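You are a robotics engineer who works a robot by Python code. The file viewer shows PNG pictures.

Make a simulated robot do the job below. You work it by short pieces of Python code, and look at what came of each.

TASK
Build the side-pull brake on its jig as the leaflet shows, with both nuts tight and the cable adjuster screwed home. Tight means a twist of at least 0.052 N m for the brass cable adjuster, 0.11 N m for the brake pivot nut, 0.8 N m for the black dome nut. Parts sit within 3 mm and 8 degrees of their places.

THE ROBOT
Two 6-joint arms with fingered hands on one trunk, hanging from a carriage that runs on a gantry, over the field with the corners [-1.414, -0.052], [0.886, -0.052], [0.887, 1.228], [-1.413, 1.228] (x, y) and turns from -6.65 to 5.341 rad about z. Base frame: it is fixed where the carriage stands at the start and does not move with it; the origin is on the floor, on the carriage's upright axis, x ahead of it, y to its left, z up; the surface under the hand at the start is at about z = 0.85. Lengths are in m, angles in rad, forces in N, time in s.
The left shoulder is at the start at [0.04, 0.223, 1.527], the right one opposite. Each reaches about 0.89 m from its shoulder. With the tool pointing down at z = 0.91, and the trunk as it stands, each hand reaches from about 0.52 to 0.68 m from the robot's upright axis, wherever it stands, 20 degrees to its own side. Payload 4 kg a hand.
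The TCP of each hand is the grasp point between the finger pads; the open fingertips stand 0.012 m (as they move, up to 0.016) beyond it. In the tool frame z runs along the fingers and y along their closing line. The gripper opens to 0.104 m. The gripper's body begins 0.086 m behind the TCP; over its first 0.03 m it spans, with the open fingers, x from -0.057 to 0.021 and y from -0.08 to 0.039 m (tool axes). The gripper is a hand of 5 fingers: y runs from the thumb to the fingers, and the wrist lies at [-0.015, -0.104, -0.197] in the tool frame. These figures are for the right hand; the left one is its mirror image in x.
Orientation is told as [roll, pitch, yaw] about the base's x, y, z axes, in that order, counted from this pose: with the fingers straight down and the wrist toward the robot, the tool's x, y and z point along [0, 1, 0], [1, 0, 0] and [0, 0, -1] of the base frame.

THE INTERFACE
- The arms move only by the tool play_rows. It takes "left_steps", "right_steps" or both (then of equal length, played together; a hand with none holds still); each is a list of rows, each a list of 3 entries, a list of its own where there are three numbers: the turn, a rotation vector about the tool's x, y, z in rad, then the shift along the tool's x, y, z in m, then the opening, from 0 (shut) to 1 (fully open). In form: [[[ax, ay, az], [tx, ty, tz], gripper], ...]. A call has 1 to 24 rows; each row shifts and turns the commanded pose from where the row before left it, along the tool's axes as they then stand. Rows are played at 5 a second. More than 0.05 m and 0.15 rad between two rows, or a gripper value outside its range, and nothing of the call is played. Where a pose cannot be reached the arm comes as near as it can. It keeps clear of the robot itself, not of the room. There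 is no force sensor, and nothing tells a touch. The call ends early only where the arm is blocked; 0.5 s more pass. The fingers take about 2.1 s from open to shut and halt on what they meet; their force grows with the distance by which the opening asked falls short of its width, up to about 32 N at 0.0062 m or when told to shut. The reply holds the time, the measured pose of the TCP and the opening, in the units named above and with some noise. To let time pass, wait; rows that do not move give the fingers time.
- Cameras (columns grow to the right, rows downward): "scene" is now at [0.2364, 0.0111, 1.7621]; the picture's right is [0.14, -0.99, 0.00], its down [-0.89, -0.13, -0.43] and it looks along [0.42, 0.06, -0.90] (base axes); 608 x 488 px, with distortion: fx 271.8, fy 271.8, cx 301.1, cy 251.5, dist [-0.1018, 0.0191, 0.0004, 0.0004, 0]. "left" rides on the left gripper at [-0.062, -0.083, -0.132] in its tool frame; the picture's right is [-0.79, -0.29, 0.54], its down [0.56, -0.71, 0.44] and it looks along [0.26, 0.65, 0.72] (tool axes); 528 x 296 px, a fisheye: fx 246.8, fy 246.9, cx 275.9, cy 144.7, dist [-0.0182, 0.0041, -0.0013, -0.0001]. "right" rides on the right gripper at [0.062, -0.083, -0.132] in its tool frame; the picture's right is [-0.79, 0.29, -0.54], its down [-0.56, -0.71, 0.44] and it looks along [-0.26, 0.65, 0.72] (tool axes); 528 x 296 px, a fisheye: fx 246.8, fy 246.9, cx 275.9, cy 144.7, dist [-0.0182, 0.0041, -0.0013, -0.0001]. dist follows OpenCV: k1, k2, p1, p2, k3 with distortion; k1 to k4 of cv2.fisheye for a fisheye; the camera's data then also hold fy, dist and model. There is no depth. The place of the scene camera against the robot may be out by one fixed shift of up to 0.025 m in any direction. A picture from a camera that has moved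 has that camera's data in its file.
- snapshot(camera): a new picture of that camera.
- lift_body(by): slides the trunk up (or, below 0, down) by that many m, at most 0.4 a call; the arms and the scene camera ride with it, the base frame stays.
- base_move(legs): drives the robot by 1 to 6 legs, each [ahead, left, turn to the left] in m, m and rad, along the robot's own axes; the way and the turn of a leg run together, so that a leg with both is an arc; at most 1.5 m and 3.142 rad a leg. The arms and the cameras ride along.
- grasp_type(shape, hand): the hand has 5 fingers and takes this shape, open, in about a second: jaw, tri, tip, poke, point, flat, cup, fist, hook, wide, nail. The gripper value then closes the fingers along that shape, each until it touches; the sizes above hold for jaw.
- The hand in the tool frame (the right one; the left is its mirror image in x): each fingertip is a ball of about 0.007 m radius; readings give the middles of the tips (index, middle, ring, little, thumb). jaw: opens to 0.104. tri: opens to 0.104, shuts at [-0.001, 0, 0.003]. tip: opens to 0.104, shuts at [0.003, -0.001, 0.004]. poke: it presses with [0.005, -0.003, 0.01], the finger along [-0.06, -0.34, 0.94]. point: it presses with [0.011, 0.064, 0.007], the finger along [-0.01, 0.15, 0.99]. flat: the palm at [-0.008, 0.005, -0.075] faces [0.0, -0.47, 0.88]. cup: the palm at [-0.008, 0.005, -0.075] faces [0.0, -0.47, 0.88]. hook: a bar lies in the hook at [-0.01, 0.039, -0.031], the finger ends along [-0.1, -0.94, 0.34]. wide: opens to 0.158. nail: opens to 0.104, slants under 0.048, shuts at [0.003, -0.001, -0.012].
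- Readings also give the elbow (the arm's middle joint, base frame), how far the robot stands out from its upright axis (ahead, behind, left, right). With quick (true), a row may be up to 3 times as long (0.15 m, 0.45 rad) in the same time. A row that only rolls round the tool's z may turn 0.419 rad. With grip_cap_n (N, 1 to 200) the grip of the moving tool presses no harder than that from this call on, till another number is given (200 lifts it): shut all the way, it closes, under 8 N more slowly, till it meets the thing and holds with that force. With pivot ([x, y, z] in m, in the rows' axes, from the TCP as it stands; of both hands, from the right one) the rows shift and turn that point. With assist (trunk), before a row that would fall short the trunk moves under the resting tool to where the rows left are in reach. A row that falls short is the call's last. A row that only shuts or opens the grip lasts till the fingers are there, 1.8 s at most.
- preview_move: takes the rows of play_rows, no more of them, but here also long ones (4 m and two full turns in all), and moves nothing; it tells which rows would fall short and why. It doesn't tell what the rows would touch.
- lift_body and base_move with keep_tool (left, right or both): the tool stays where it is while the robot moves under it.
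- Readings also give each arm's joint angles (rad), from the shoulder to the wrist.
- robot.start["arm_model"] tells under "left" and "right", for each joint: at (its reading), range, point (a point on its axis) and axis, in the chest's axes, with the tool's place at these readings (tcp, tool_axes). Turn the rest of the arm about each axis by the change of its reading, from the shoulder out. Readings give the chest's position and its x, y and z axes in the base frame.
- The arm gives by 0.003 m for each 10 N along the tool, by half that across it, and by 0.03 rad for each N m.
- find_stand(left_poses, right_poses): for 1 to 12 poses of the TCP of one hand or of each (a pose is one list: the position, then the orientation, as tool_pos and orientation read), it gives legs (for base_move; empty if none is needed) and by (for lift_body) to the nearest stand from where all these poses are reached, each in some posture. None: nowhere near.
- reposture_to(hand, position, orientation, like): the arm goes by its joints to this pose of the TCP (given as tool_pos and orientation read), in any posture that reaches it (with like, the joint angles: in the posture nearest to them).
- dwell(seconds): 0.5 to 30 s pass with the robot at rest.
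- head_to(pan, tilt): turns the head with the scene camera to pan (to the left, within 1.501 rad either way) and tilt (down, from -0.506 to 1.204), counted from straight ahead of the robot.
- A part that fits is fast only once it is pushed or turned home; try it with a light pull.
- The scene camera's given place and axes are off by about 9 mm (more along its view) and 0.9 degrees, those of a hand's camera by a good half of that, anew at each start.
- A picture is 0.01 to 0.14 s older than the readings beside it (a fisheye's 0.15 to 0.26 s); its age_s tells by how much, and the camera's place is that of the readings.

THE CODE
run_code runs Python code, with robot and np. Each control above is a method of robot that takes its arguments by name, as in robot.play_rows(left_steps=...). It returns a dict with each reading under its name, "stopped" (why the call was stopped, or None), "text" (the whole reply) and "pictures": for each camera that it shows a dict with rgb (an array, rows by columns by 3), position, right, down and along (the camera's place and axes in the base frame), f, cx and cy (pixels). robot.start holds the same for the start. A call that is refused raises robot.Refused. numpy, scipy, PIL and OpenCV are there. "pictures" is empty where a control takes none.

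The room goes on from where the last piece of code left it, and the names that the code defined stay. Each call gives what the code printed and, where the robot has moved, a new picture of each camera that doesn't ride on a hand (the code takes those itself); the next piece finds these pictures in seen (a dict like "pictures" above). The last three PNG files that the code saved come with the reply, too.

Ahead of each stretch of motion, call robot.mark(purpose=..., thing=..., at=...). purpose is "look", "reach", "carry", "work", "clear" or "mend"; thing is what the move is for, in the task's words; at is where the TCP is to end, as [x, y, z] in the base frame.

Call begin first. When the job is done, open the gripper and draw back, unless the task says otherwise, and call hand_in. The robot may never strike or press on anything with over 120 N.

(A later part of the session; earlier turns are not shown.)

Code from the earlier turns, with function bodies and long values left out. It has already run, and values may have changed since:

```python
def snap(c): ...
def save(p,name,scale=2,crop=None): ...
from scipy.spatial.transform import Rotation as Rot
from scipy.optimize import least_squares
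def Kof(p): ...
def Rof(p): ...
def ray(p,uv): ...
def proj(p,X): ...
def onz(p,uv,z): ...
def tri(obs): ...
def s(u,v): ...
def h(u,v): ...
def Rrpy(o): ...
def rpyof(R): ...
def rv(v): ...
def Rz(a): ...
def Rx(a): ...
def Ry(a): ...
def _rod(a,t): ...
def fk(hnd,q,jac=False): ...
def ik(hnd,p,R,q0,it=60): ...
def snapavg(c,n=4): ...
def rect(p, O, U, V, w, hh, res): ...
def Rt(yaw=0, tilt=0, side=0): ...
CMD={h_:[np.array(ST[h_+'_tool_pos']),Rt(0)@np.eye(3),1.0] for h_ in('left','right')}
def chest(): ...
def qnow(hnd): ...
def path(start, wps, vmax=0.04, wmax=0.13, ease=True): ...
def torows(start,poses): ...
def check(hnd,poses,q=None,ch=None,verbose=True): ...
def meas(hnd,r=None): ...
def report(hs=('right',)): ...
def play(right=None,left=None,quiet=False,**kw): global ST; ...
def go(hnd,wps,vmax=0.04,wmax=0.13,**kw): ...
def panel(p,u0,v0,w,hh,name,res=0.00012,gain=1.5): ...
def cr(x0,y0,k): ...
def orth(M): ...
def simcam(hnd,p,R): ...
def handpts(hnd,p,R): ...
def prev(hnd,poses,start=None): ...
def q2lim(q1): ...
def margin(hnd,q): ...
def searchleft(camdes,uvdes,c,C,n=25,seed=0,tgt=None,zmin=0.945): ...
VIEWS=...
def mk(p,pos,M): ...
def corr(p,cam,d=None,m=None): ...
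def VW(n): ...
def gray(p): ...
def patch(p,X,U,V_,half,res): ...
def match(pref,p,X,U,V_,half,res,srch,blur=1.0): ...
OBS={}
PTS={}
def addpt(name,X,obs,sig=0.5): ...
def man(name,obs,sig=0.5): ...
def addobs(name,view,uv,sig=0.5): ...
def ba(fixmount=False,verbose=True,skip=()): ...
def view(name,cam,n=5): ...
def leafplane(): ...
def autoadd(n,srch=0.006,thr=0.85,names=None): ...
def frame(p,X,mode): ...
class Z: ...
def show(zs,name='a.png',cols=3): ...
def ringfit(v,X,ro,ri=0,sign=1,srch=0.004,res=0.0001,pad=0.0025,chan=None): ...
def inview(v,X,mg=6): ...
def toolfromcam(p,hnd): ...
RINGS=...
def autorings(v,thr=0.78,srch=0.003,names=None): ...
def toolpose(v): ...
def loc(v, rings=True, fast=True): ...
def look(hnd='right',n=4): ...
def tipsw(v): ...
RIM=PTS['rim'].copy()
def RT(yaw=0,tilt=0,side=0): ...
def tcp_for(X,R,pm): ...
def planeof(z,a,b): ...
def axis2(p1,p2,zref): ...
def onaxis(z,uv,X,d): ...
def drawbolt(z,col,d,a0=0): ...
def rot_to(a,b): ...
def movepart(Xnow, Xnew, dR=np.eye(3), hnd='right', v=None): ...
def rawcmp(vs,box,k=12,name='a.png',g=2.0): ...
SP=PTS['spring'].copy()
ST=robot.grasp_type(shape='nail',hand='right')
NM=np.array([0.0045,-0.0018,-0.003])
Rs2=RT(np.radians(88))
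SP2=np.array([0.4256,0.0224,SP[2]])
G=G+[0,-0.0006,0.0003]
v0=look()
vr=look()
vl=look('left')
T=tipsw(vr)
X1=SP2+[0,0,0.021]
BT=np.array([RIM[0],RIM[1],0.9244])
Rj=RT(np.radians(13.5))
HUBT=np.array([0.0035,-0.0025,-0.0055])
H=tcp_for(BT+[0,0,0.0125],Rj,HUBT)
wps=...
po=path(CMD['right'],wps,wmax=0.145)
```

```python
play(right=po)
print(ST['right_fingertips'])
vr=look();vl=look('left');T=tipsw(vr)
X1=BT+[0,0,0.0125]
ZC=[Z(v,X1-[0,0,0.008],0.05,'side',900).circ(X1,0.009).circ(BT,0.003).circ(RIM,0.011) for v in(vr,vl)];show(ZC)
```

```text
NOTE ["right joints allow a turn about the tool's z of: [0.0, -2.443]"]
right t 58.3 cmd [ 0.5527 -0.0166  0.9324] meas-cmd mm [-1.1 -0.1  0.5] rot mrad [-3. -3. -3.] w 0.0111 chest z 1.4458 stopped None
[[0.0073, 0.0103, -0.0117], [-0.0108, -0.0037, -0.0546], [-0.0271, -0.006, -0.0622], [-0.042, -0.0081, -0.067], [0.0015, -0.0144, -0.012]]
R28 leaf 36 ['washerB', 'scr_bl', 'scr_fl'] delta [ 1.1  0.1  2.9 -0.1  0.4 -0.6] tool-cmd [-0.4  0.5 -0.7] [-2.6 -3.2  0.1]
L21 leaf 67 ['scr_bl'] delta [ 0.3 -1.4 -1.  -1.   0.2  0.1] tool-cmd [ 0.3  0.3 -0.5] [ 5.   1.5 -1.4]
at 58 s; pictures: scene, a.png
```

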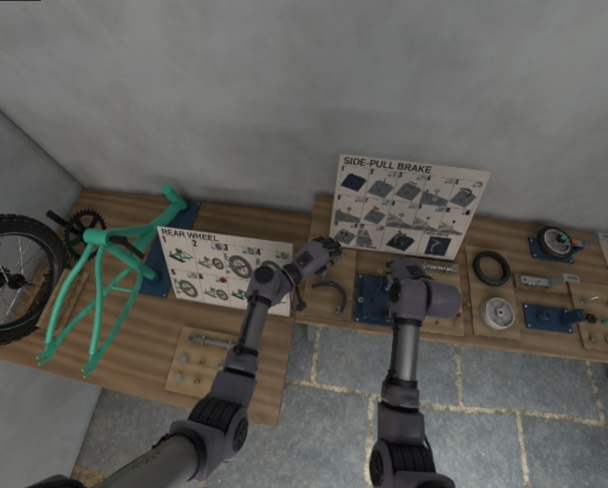

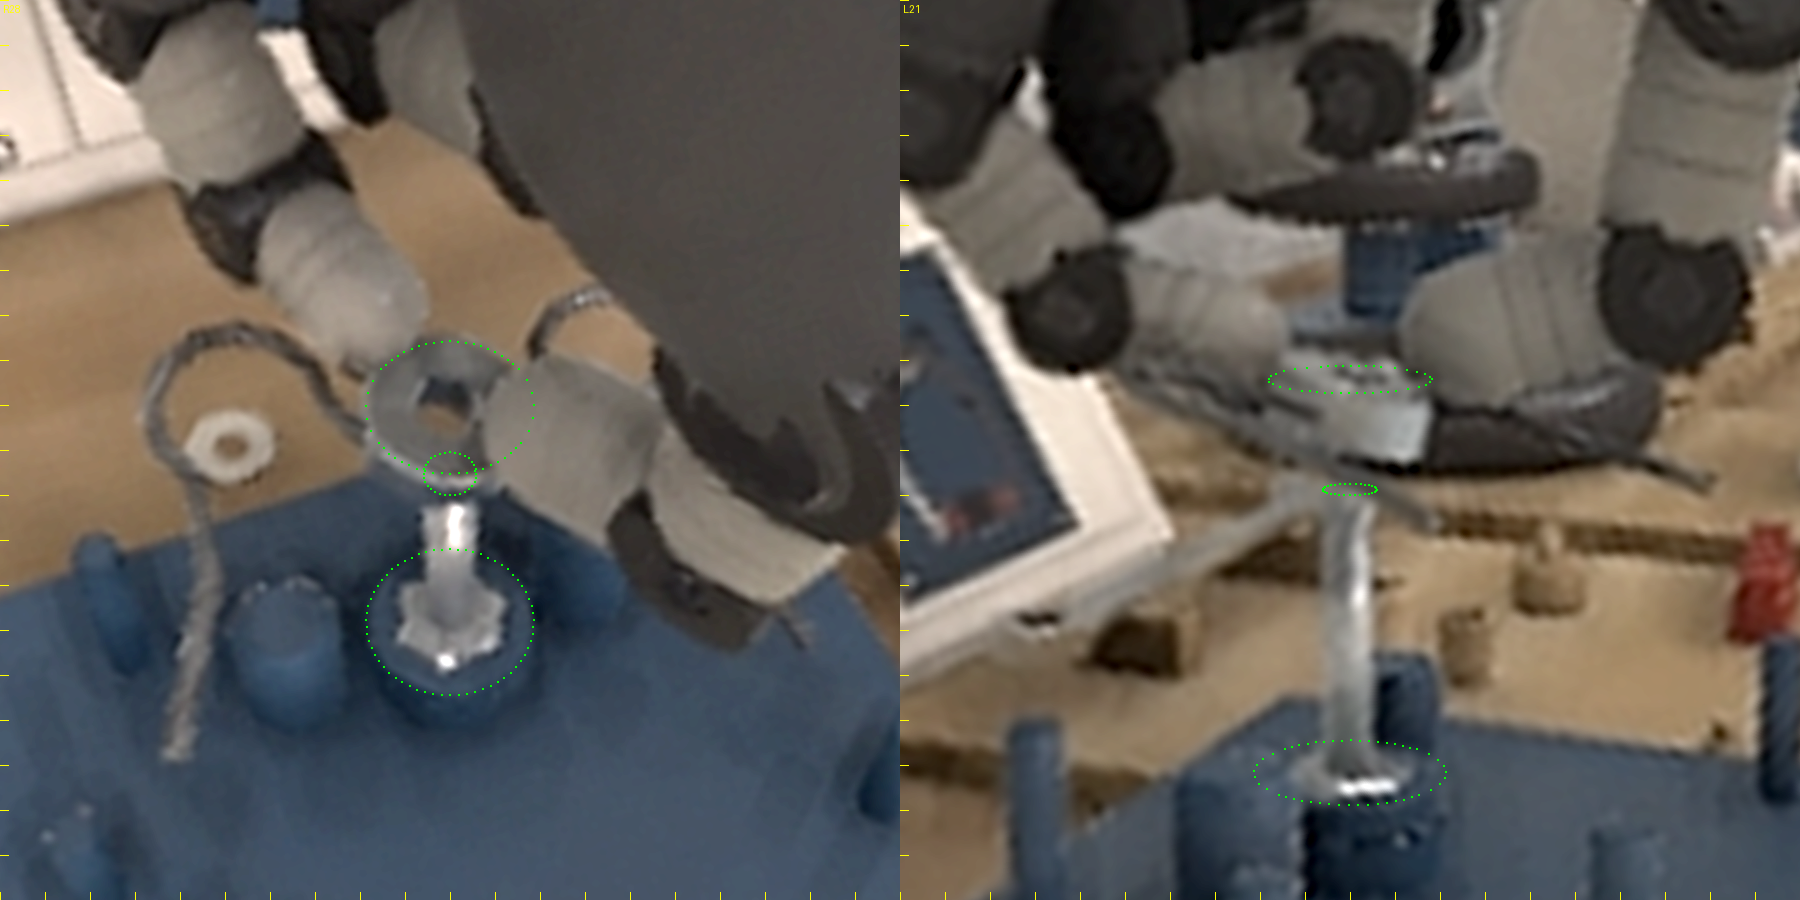

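```python
z13=Z('R13',SP+[0,0.01,0],0.05,'top',800);z5=Z('R5',SP+[0,0.01,0],0.05,'top',800)
z21=Z('R21',SP+[0,0,0.008],0.04,'side',800)
print(tri([(VW('R13'),z13.uv(706,130)),(VW('R5'),z5.uv(703,129))]))
wu=[(425,238),(380,212),(352,180),(346,140),(365,105),(400,82),(430,80),(460,97),(485,118),(565,141),(706,130)]
wl=[(400,392),(345,405),(305,410),(275,432),(264,470),(275,510),(305,537),(340,540),(378,530),(460,560),(576,633)]
zs=[]
for zw in(0.8565,0.858,0.8595):
    WU=onz(z13.p,[z13.uv(*q) for q in wu],zw);WL=onz(z13.p,[z13.uv(*q) for q in wl],zw)
    zs.append(Z('R21',SP+[0,0.01,0],0.045,'side',600).line(WU).line(WL).circ(SP,0.009))
show(zs)
show([Z(v,X1-[0,0,0.004],0.022,'side',880) for v in(vr,vl)],'b.png')
```

```text
(array([ 0.391 , -0.0108,  0.8604]), [array([0.1, 0. ]), array([-0.1,  0. ])])
at 58 s; pictures: a.png, b.png
```

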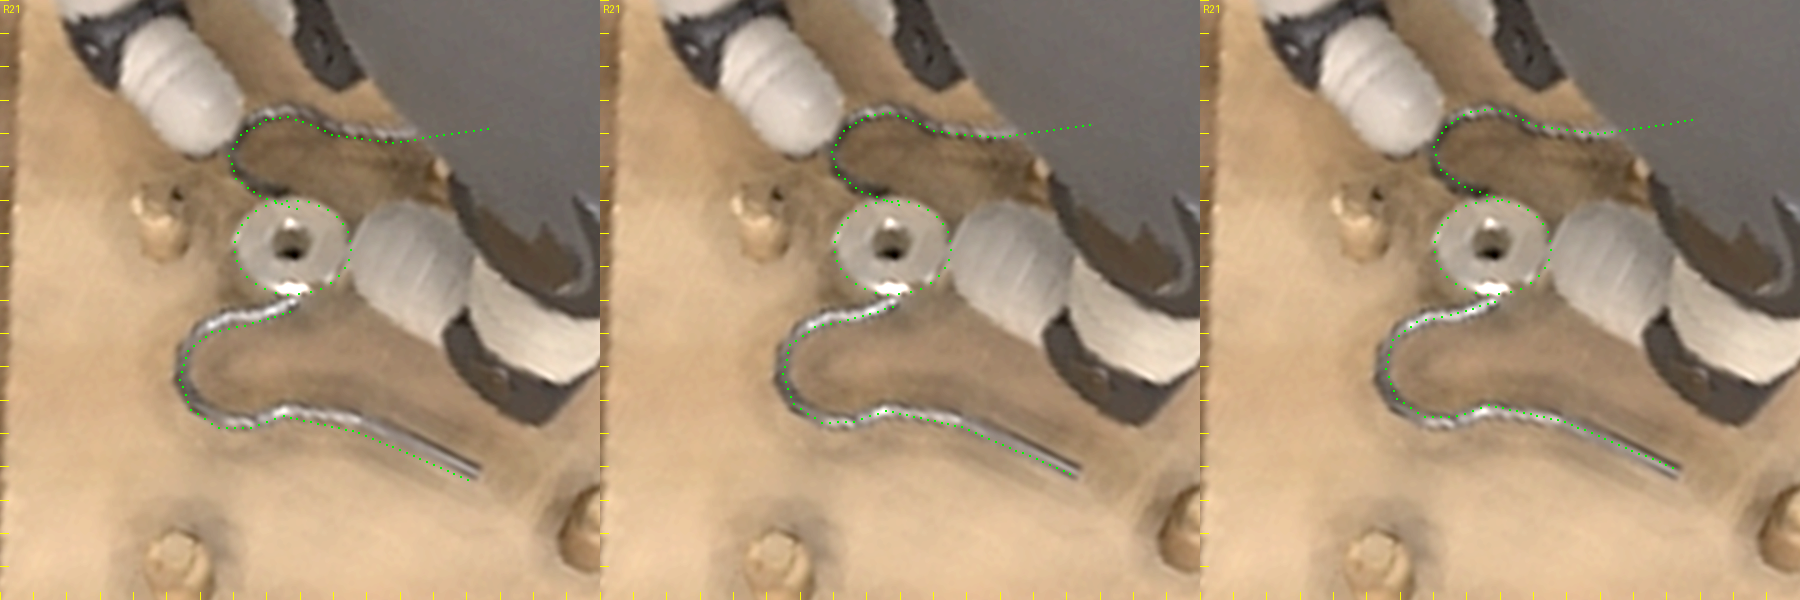

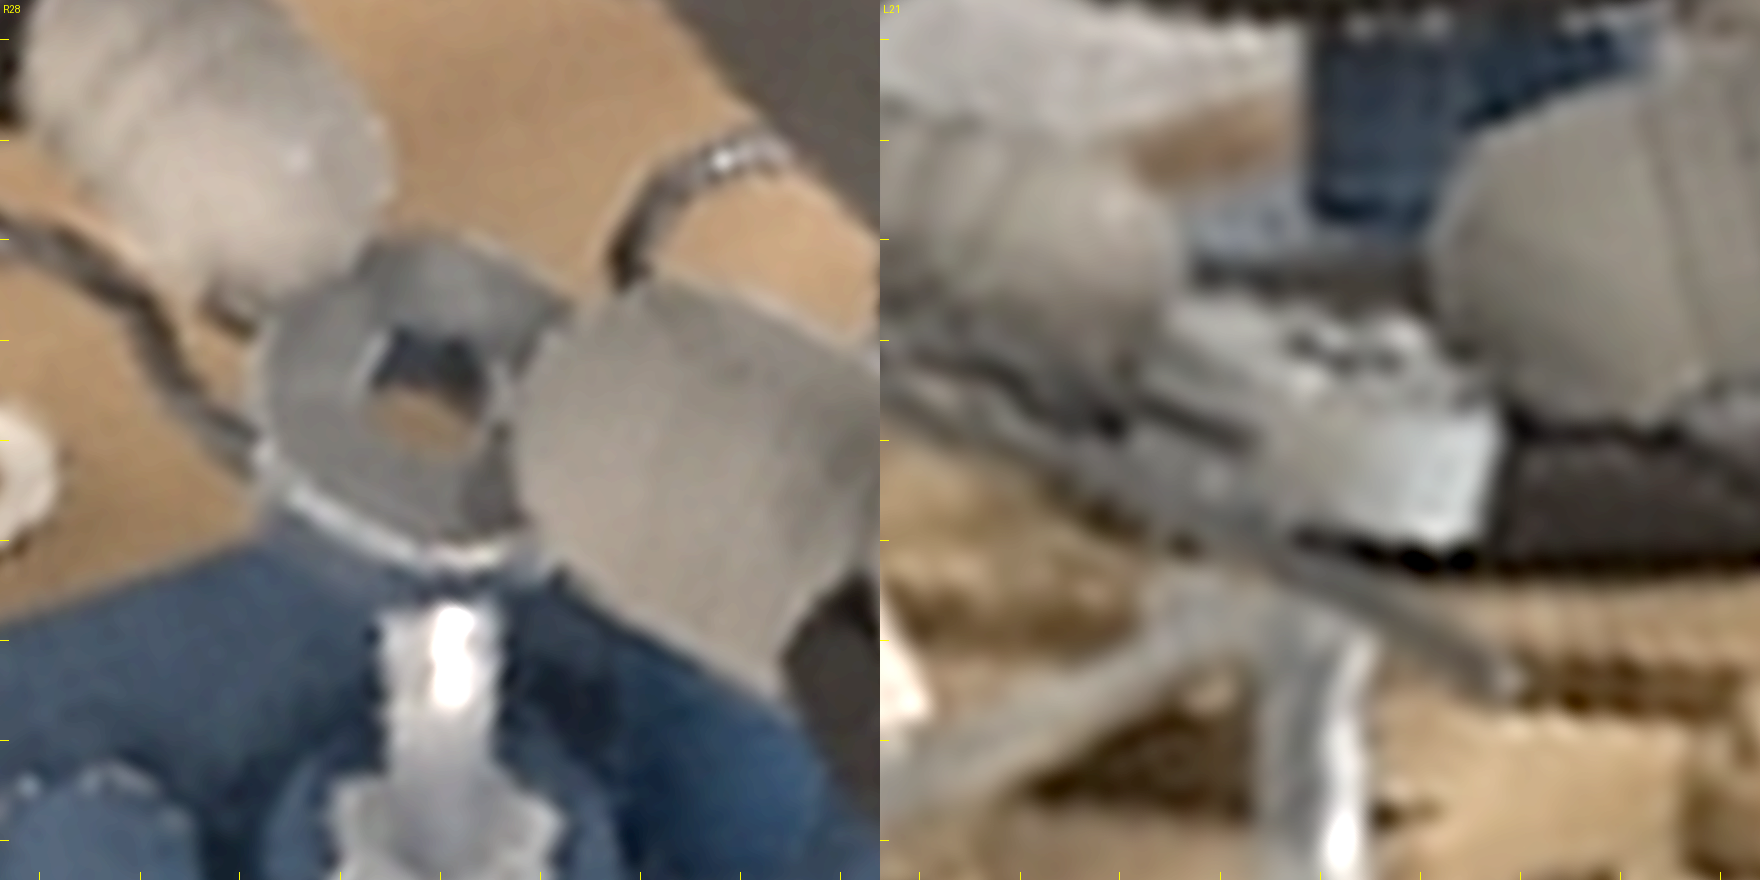

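```python
zw=0.859
WU=onz(z13.p,[z13.uv(*q) for q in wu],zw);WL=onz(z13.p,[z13.uv(*q) for q in wl],zw)
e=WL[-1]-WU[-1];az=np.arctan2(e[1],e[0]);print('leg line azimuth',np.degrees(az))
WUm=(WU-SP)@Rz(az);WLm=(WL-SP)@Rz(az);print(WUm[[3,6,8,10]],WLm[[4,7,8,10]])
zb=[Z(v,X1-[0,0,0.004],0.022,'side',880) for v in(vr,vl)]
def fitpose(obs,X0,R0_=np.eye(3),curves=()):
    # obs: (cam, uv, model point, weight); curves: (cam, uv, model polyline)
    def f(x):
        R=rv(x[3:])@R0_;o=[w*(proj(c_,x[:3]+R@m)-uv) for c_,uv,m,w in obs]
        for c_,uv,M in curves:
            P=proj(c_,x[:3]+M@R.T);a,b=P[:-1],P[1:];t=np.clip(((uv-a)*(b-a)).sum(1)/((b-a)**2).sum(1),0,1)
            o.append([np.linalg.norm(a+(b-a)*t[:,None]-uv,axis=1).min()])
        return np.concatenate(o)
    o=least_squares(f,np.r_[X0,0,0,0],x_scale=[1e-3]*3+[1e-2]*3);print('res',o.fun.round(1));return o.x[:3],rv(o.x[3:])@R0_
cR,cL=VW(vr),VW(vl)
obs=[(cR,zb[0].uv(428,392),np.zeros(3),2),(cL,zb[1].uv(455,352),np.zeros(3),1.5),(cR,ZC[0].uv(178,757),WLm[-1],1),(cL,ZC[1].uv(537,525),WLm[-1],1),(cR,ZC[0].uv(808,645),WUm[-1],1),(cL,ZC[1].uv(812,487),WUm[-1],1)]
cv_=[(cR,ZC[0].uv(*q),WLm) for q in((150,410),(235,330),(175,360),(310,368),(212,570))]+[(cR,ZC[0].uv(*q),WUm) for q in((540,335),(595,295))]
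Xs,Rs_=fitpose(obs,X1,curves=cv_);print(Xs,np.degrees(Rot.from_matrix(Rs_).as_rotvec()))
def drawspring(z,X,R): return z.circ(X,0.009,R=R).circ(X,0.0032,R=R,n=12).circ(X-0.0065*R[:,2],0.009,R=R).line(X+WUm@R.T).line(X+WLm@R.T)
show([drawspring(Z(v,X1-[0,0,0.004],0.045,'side',880),Xs,Rs_).circ(BT,0.003) for v in(vr,vl)])
```

```text
leg line azimuth 75.50903767038038
[[-0.0206 -0.0131 -0.0027]
 [-0.0306 -0.0047 -0.0027]
 [-0.0277  0.0033 -0.0027]
 [-0.0333  0.0308 -0.0027]] [[ 0.0226 -0.0127 -0.0027]
 [ 0.0288 -0.0012 -0.0027]
 [ 0.0264  0.0032 -0.0027]
 [ 0.0328  0.0308 -0.0027]]
res [-0.4  0.6 -0.6 -0.2  0.1  0.1 -0.1 -0.2 -0.  -0.8 -0.7 -0.   1.1  0.6  0.1  0.4  1.   0.6  0.6]
[ 0.5556 -0.0113  0.9379] [-16.2861  -6.4626  -8.4029]
at 58 s; pictures: a.png
```

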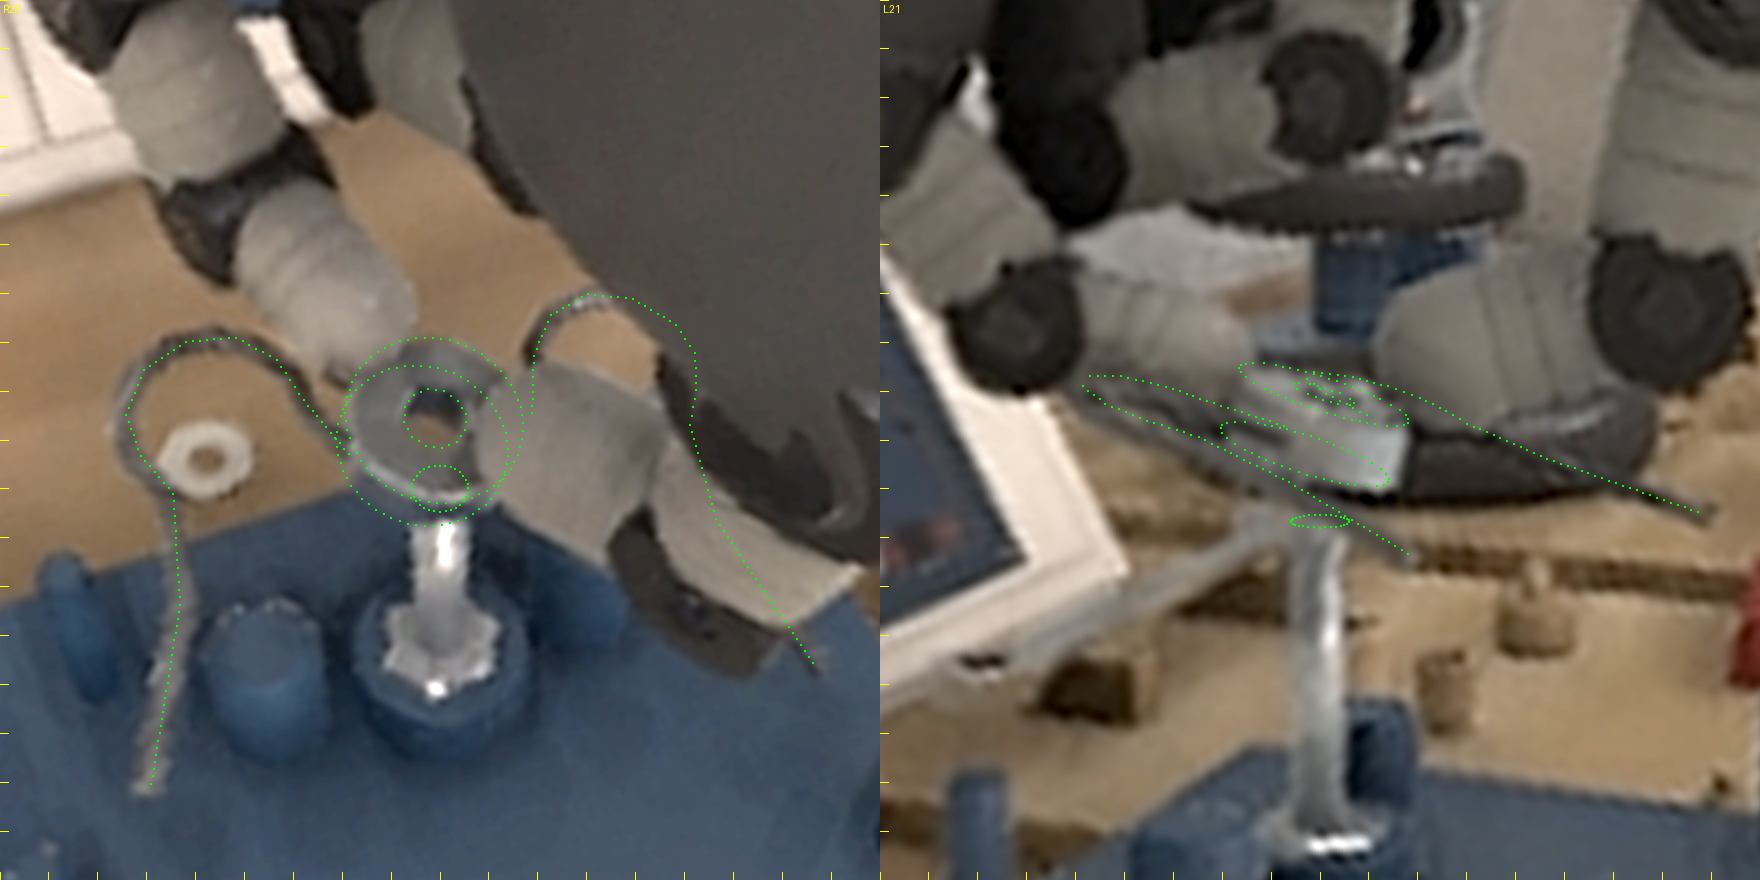

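```python
HB=Xs-0.0065*Rs_[:,2]
dR=Rs_.T
p1,R1_=movepart(HB,BT+[0.0001,-0.0001,0.003],dR,v=vr)
po=path(CMD['right'],[(p1,R1_,None),(p1-[0,0,0.0015],R1_,None),(p1-[0,0,0.008],R1_,None,0.0033)],wmax=0.115)
t=prev('right',po+[(p1-[0,0,0.035],R1_,0)]);print(len(po),t)
if t.startswith('every'):
    play(right=po)
    print(ST['right_fingertips'])
    vr=look();vl=look('left')
    X2=BT+[0,0,0.0015]
    ZC=[drawspring(Z(v,X2-[0,0,0.004],0.045,'side',880),X2,np.eye(3)).circ(BT,0.003,(255,0,0)) for v in(vr,vl)];show(ZC)
```

```text
6 every row is in reach
NOTE ["right joints allow a turn about the tool's z of: [0.0, -1.396]"]
right t 60.0 cmd [ 0.5518 -0.0161  0.9196] meas-cmd mm [-0.4 -0.7 -0.5] rot mrad [-6. -0.  3.] w 0.0103 chest z 1.4458 stopped None
[[0.0077, 0.011, -0.0114], [-0.0099, -0.0037, -0.0538], [-0.0271, -0.006, -0.0622], [-0.0415, -0.0095, -0.0668], [0.0002, -0.0151, -0.0117]]
R29 leaf 22 ['scr_bl', 'scr_fl'] delta [-0.6 -0.3 -0.5 -0.2 -1.1 -0.6] tool-cmd [-0.3  0.7 -1.4] [-3.6 -0.9  0.4]
L22 leaf 60 ['scr_bl'] delta [ 0.5 -0.8 -1.6 -1.2  0.2  0.2] tool-cmd [ 0.   0.3 -0.4] [ 5.2  2.  -2. ]
at 60 s; pictures: scene, a.png
```

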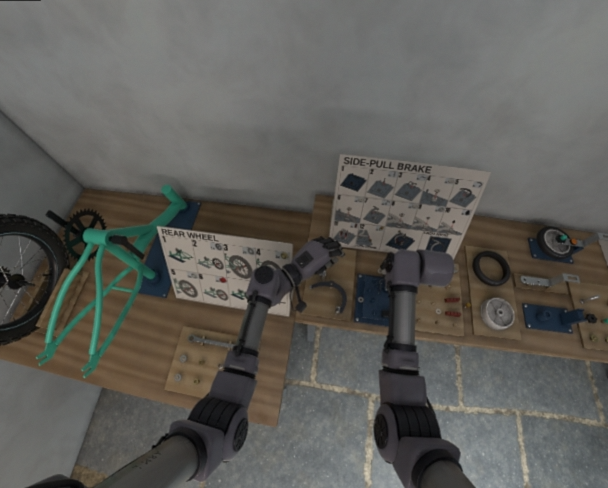

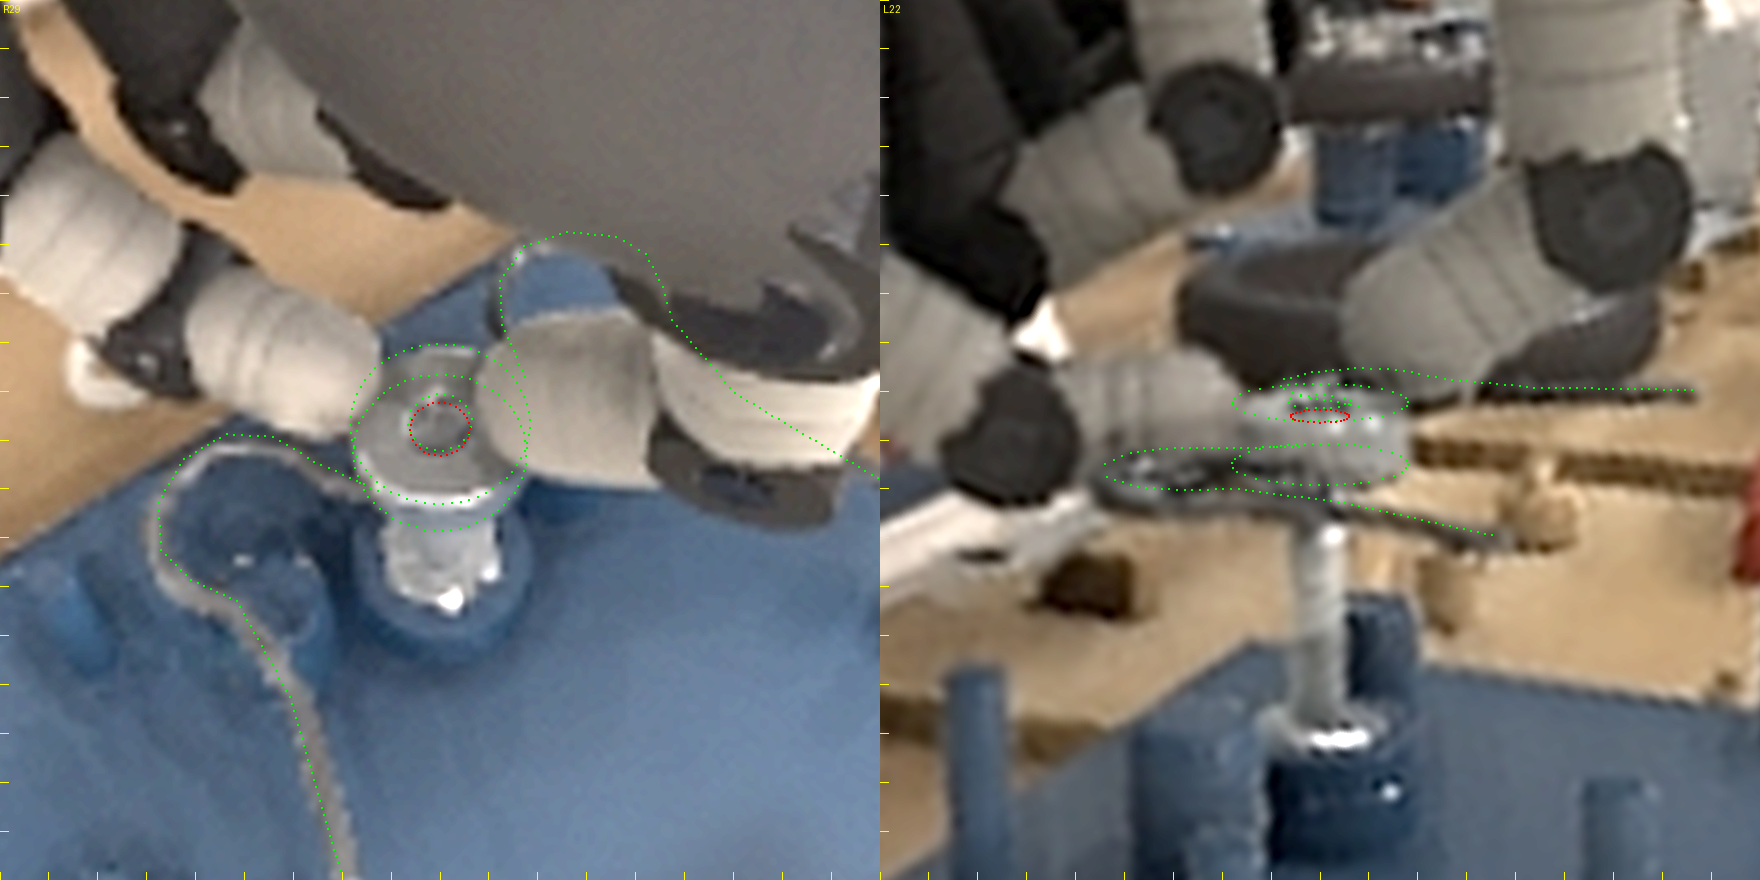

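```python
p2=CMD['right'][0]-[0,0,0.0265]
go('right',[(p2+[0,0,0.006],None,None,0.006),(p2,None,None,0.003)])
print(ST['right_fingertips'])
vr=look();vl=look('left')
X2=RIM+[0,0,0.0065]
ZC=[drawspring(Z(v,X2+[0,0,0.004],0.045,'side',880),X2,np.eye(3)).circ(BT,0.003,(255,0,0)) for v in(vr,vl)];show(ZC)
```

```text
NOTE ["right joints allow a turn about the tool's z of: [0.0, -1.222]"]
right t 61.4 cmd [ 0.5518 -0.0161  0.8931] meas-cmd mm [-0.3  0.8  0.5] rot mrad [-6. -0.  3.] w 0.0104 chest z 1.4459 stopped None
[[0.007, 0.0111, -0.0121], [-0.0099, -0.0037, -0.0538], [-0.0271, -0.006, -0.0622], [-0.0415, -0.0095, -0.0668], [0.0002, -0.0151, -0.0117]]
R30 leaf 18 ['scr_bl', 'scr_fl'] delta [ 1.  -0.5  0.4  0.2 -0.6 -1.2] tool-cmd [-0.9  0.7 -0.9] [-0.9 -0.8  1.5]
L23 leaf 57 ['scr_bl'] delta [ 0.5 -0.6 -1.5 -1.1  0.1  0.3] tool-cmd [ 0.   0.1 -0.3] [ 5.1  2.3 -1.9]
at 62 s; pictures: scene, a.png
```

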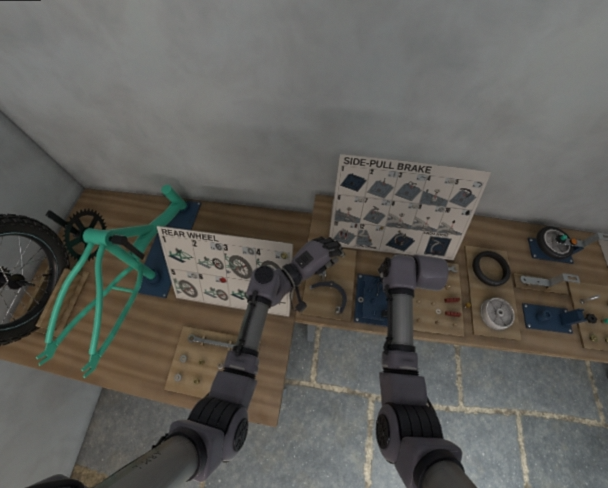

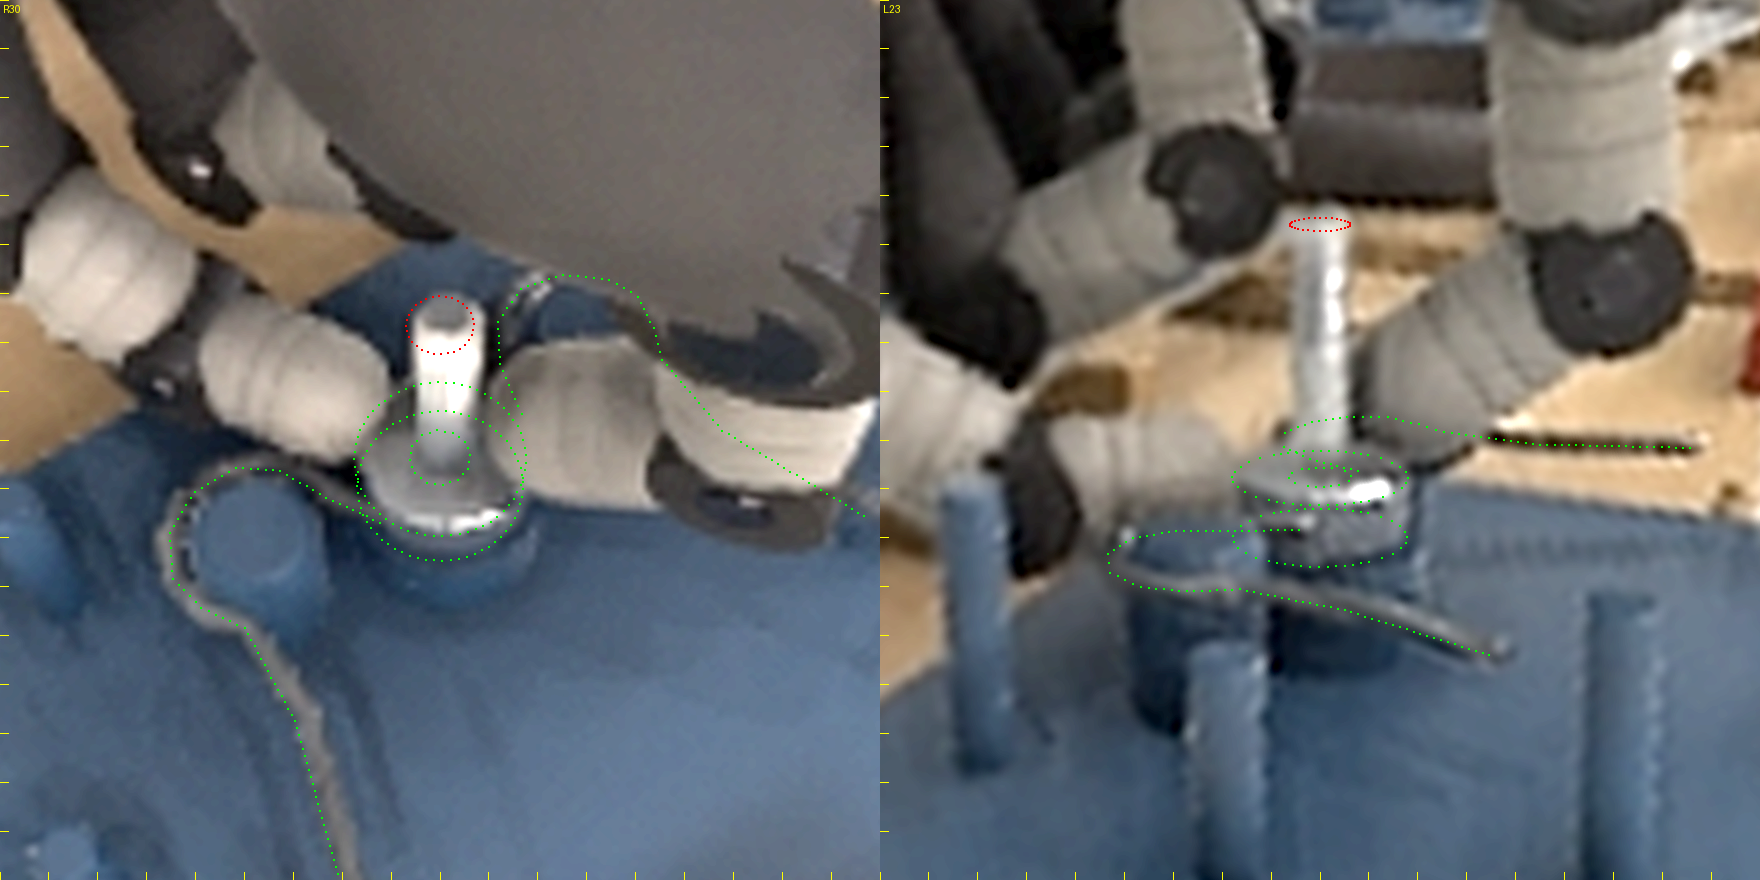

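```python
Rp=CMD['right'][1]
robot.mark(purpose='clear',thing='spring',at=(p2+[0,0,0.045]).round(4).tolist())
go('right',[(p2-[0,0,0.0012],Rp,None),(p2,Rp,None),(p2,Rp,0.24)],quiet=True)
W1=np.array([0.3855,0.029,0.8565]);Rw=RT(np.radians(6))
G=tcp_for(W1+[0,0,0.016],Rw,NM)
go('right',[(p2+[0,0,0.02],Rp,0.24,0.01),(p2+[0,0,0.043],Rp,0.24,0.015)],quiet=True)
robot.mark(purpose='reach',thing='washer',at=(G-[0,0,0.017]).round(4).tolist())
go('right',[(G+[0.03,-0.005,0.045],Rw,0.24,0.04),(G,Rw,0.24,0.02)])
vr=look();vl=look('left');T=tipsw(vr)
uv,sc,W1n=ringfit(vr,W1,0.0075,0.0032,chan=[0,0,1]);print(sc,W1n)
show([Z(vr,W1,0.05,'top',800).ball(T[0],0.007).ball(T[4],0.007).circ(W1n,0.0075),drawspring(Z(vl,X2+[0,0,0.004],0.04,'side',800),X2,np.eye(3)).circ(BT,0.003,(255,0,0))])
save(VIEWS[vr][1],'r.png',2.5)
```

```text
NOTE ["right joints allow a turn about the tool's z of: [0.0, -1.222]"]
NOTE ["right joints allow a turn about the tool's z of: [0.0, -1.396]"]
NOTE ["right joints allow a turn about the tool's z of: [2.967, -1.92]"]
right t 66.5 cmd [0.382  0.0255 0.8705] meas-cmd mm [-1.7  0.7 -0.3] rot mrad [ 0. -4.  1.] w 0.0255 chest z 1.4458 stopped None
R31 leaf 12 ['scr_br', 'scr_fr'] delta [ 0.7 -0.5 -1.8  0.1 -0.9 -0.4] tool-cmd [-1.4  1.  -0.7] [ 0.9 -3.9  0.5]
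L24 leaf 71 ['scr_bl'] delta [ 0.1 -1.  -1.5 -1.5  0.   0.3] tool-cmd [-0.1  0.1 -0.3] [ 4.8  1.7 -1.7]
0.8514382839202881 [0.3858 0.0281 0.8565]
at 66 s; pictures: scene, a.png, r.png
```

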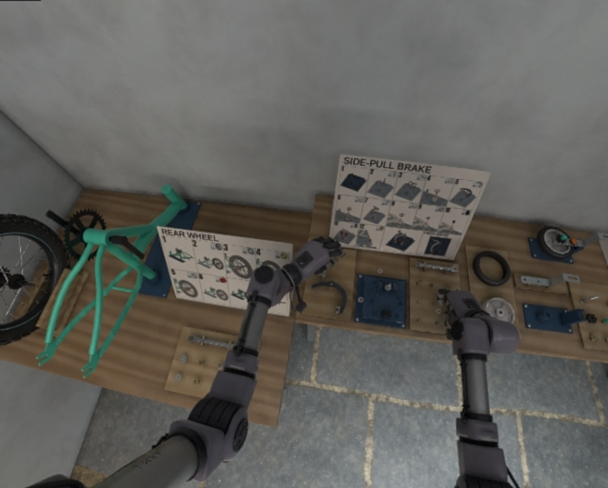

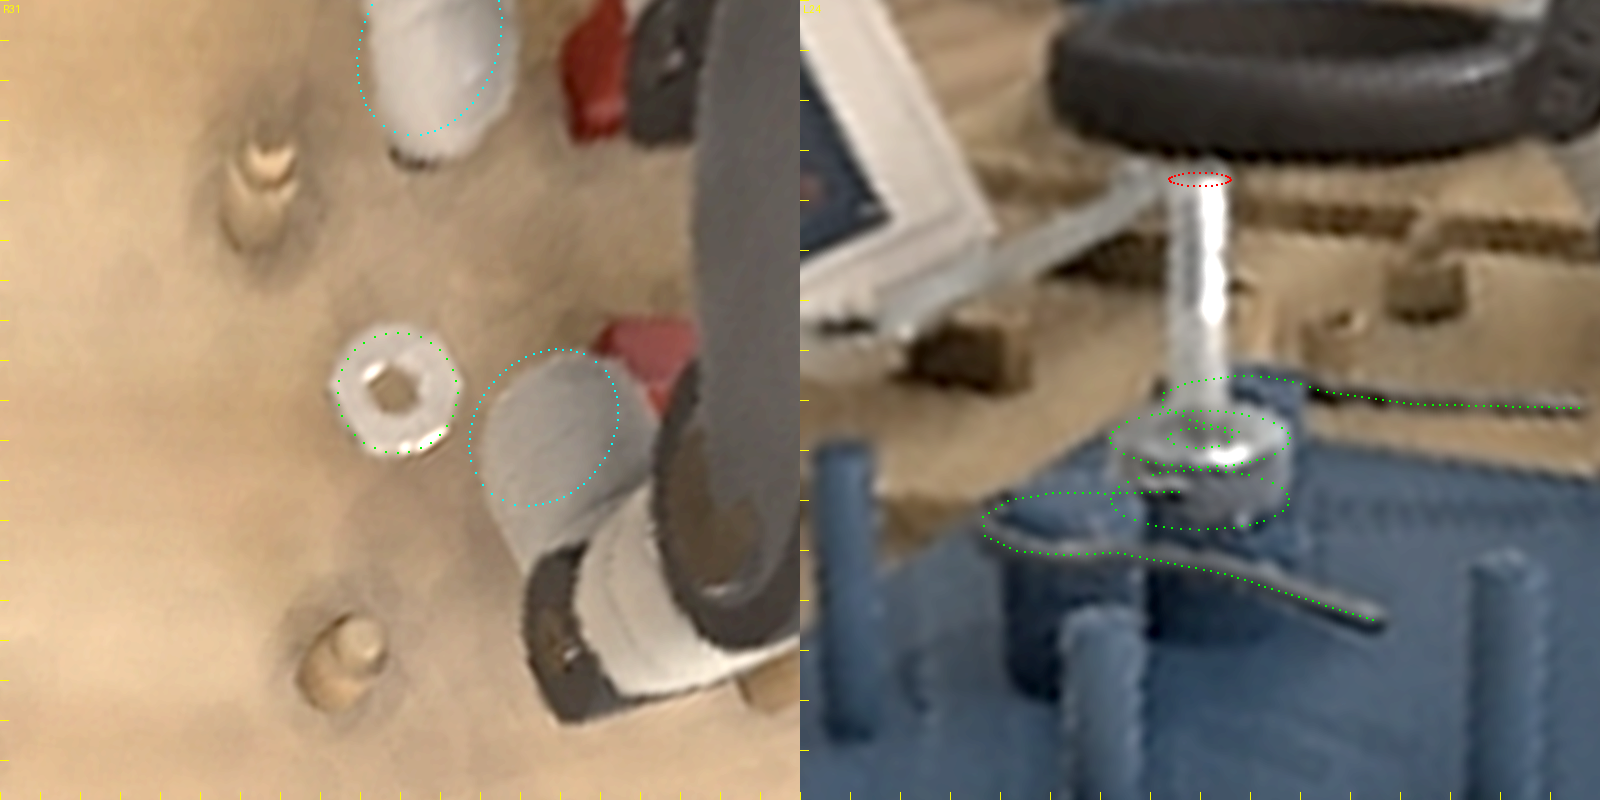

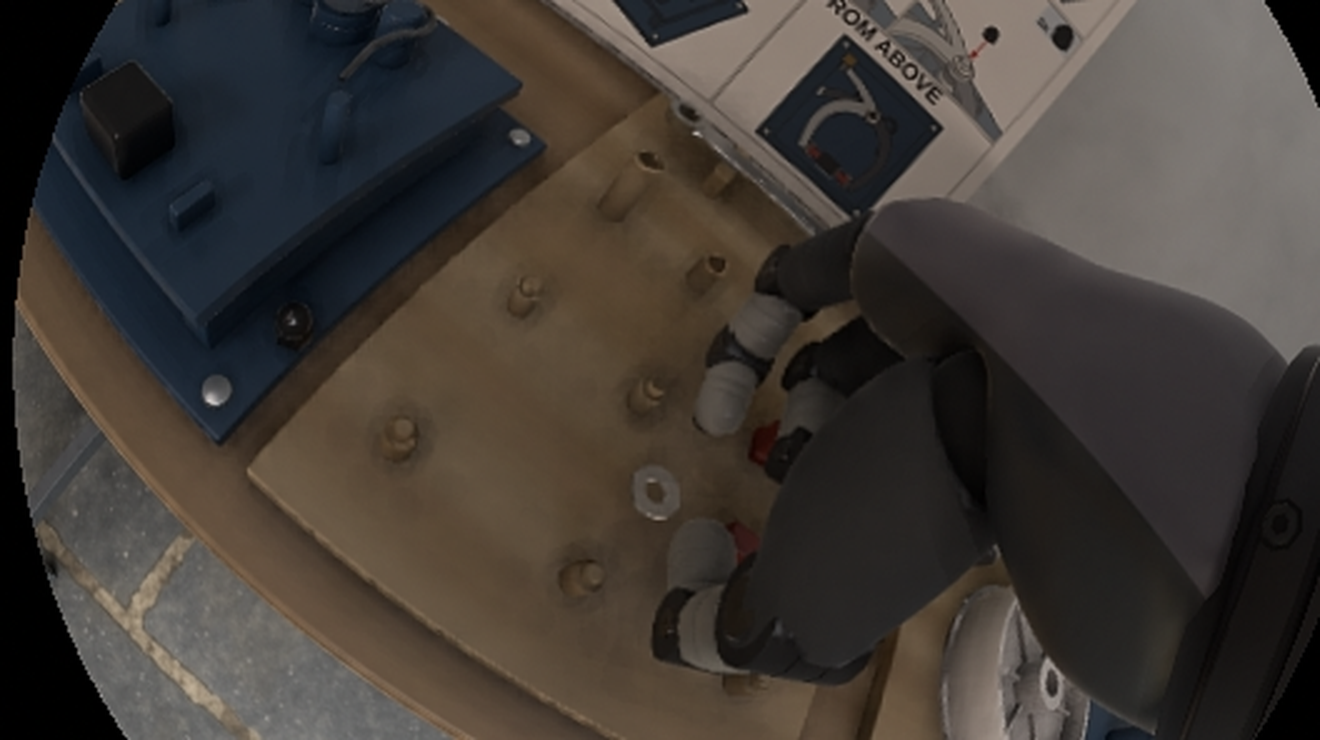

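```python
RINGS['washerB']=(0.008,0.0032);RINGS['washerL']=(0.008,0.0032)
def ringtri(X,vs,ro,ri,srch=0.004,thr=0.6):
    o=[]
    for v in vs:
        if inview(v,X):
            uv,sc,Y=ringfit(v,X,ro,ri,chan=[0,0,1],srch=srch)
            if sc>thr:o.append((v,uv))
    Y,res=tri([(VW(v),uv) for v,uv in o]);print([v for v,_ in o],Y,res);return Y
W1=ringtri(W1,['R13','R14','R24','R27','R31','L2'],0.008,0.0032)
pp,RR=toolpose(vr);b=pp-CMD['right'][0];print(b)
NW=np.array([0.0037,-0.0018,-0.003])
G=np.r_[W1[:2],0.855]-Rw@NW-b;G[2]=0.8528;print(G)
go('right',[(G+[0,0,0.004],Rw,0.22,0.007),(G,Rw,0.22,0.002)])
vr=look();T=tipsw(vr)
show([Z(vr,W1,0.03,m,700).ball(T[0],0.007).ball(T[4],0.007).circ(W1,0.008) for m in('side','top')])
print(T[0],T[4],ST['right_fingertips'])
```

```text
['R13', 'R14', 'R24', 'R27', 'R31', 'L2'] [0.3863 0.0275 0.8566] [array([0.1, 0.2]), array([ 0.4, -0. ]), array([-0.6, -0.1]), array([-0.8,  0.1]), array([-0.1, -0.8]), array([-0. , -0.2])]
[-0.0014  0.001  -0.0007]
[0.3842 0.0244 0.8528]
NOTE ["right joints allow a turn about the tool's z of: [2.618, -1.745]"]
right t 67.7 cmd [0.3842 0.0244 0.8528] meas-cmd mm [-1.5 -0.2 -1. ] rot mrad [ 0. -2.  1.] w 0.0235 chest z 1.4459 stopped None
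R32 leaf 9 ['scr_br', 'scr_fr'] delta [ 0.2  1.1  0.  -0.8 -1.2 -0.9] tool-cmd [-1.4  0.3 -0.7] [-0.9 -1.9 -0.6]
[0.3928 0.0074 0.8645] [0.3807 0.0434 0.865 ] [[0.0081, 0.0183, -0.0123], [-0.0097, -0.0037, -0.047], [-0.0257, -0.0064, -0.0543], [-0.0416, -0.0094, -0.061], [-0.0001, -0.0188, -0.013]]
at 68 s; pictures: scene, a.png
```

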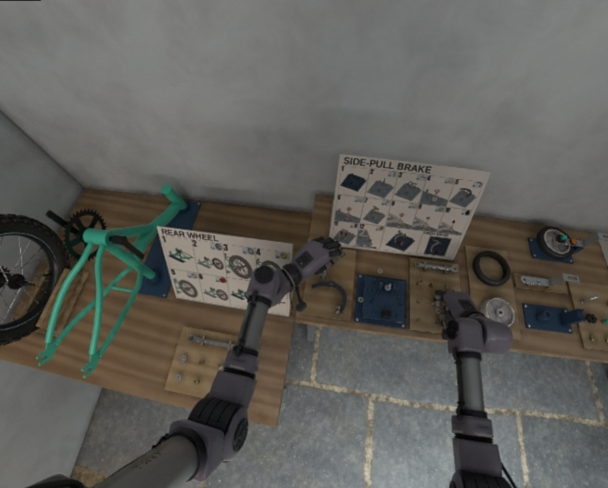

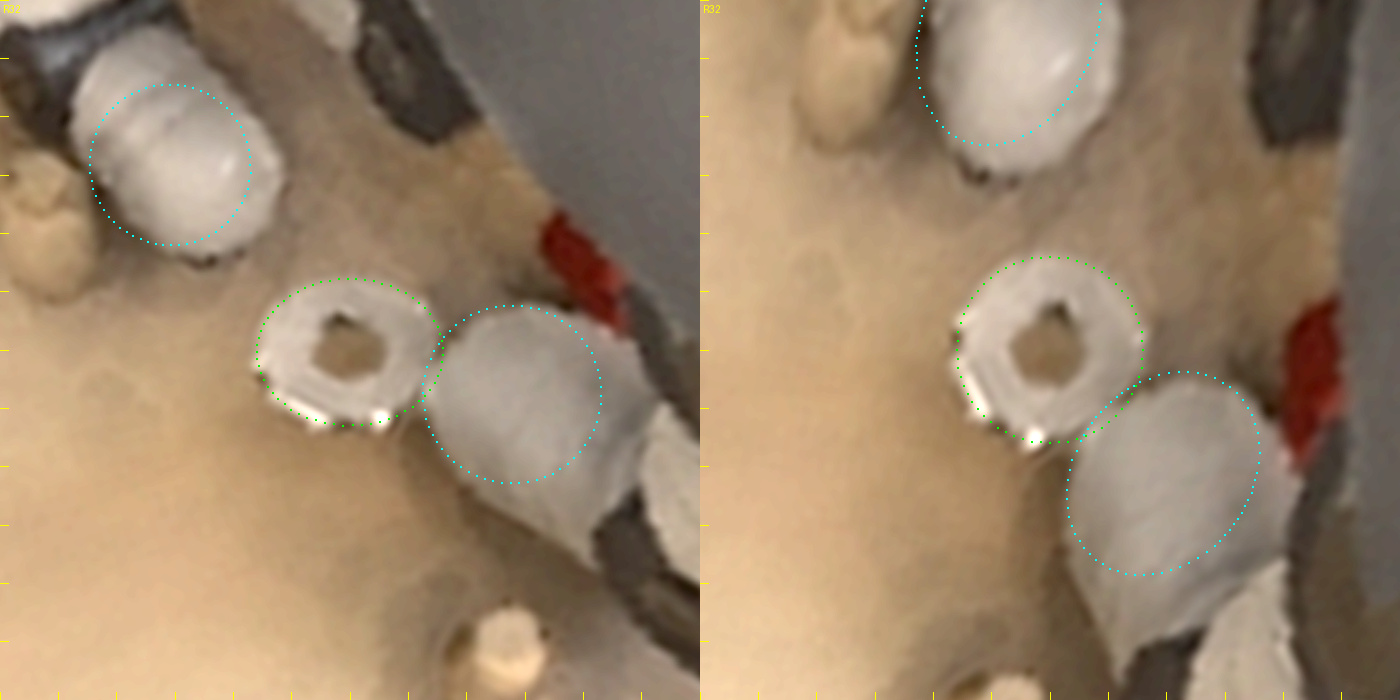

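```python
G=G+[0,0.0006,-0.0015]
go('right',[(G,Rw,None),(G,Rw,None),(G,Rw,0.0),(G,Rw,0.0),(G,Rw,0.0)],grip_cap_n=5)
print(ST['right_fingertips'])
v0=look()
show([Z(v0,W1,0.025,'side',700).circ(W1,0.008)])
```

```text
NOTE ["right joints allow a turn about the tool's z of: [2.618, -1.745]"]
right t 69.2 cmd [0.3842 0.025  0.8513] meas-cmd mm [-0.8 -1.8  1.5] rot mrad [-5. -3.  0.] w 0.0113 chest z 1.4458 stopped None
[[0.0065, 0.0103, -0.0122], [-0.01, -0.0031, -0.0485], [-0.0252, -0.0067, -0.0556], [-0.0422, -0.0098, -0.0617], [0.0012, -0.0155, -0.0141]]
R33 leaf 9 ['scr_br'] delta [ 1.6  0.4  0.2 -0.3 -0.2 -0.7] tool-cmd [-1.4 -0.7  1.5] [-2.  -3.2 -0.6]
at 69 s; pictures: scene, a.png
```

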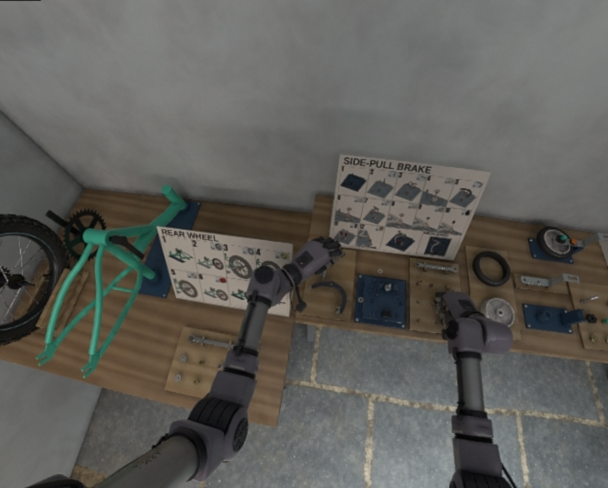

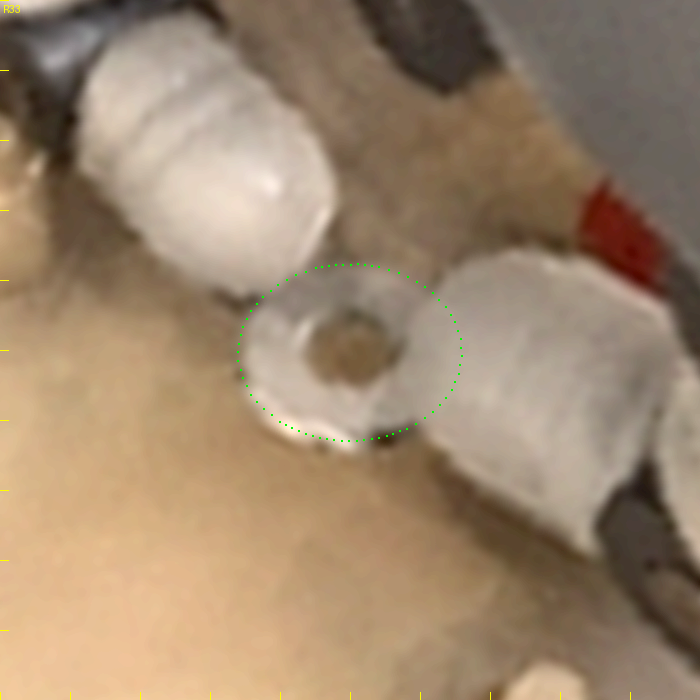

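```python
robot.mark(purpose='carry',thing='washer',at=[0.553,-0.015,0.915])
go('right',[(G+[0,0,0.024],Rw,None,0.008)])
print(ST['right_fingertips'])
vr=look();vl=look('left');pp,RR=toolpose(vr)
X1=W1+[0,0,0.022]
show([Z(vr,X1,0.025,'side',700).circ(X1,0.008),Z(vl,X1,0.04,'side',700).circ(X1,0.008)])
```

```text
NOTE ["right joints allow a turn about the tool's z of: [2.967, -2.094]"]
right t 70.2 cmd [0.3842 0.025  0.8753] meas-cmd mm [-0.8  2.  -1.2] rot mrad [-0. -1.  2.] w 0.0087 chest z 1.4458 stopped None
[[0.0065, 0.0103, -0.0122], [-0.0091, -0.003, -0.056], [-0.0274, -0.0062, -0.0644], [-0.0426, -0.0095, -0.0681], [-0.0002, -0.0157, -0.013]]
R34 leaf 11 ['scr_br', 'scr_fr'] delta [ 4.   0.1  0.4 -0.2 -0.4 -1.9] tool-cmd [-1.8  3.  -1.8] [ 4.6 -2.2  2. ]
L25 leaf 71 ['washerL', 'scr_bl'] delta [ 0.1 -1.1 -1.5 -1.1  0.2  0.1] tool-cmd [ 0.   0.2 -0.4] [ 4.7  1.9 -1.9]
at 70 s; pictures: scene, a.png
```

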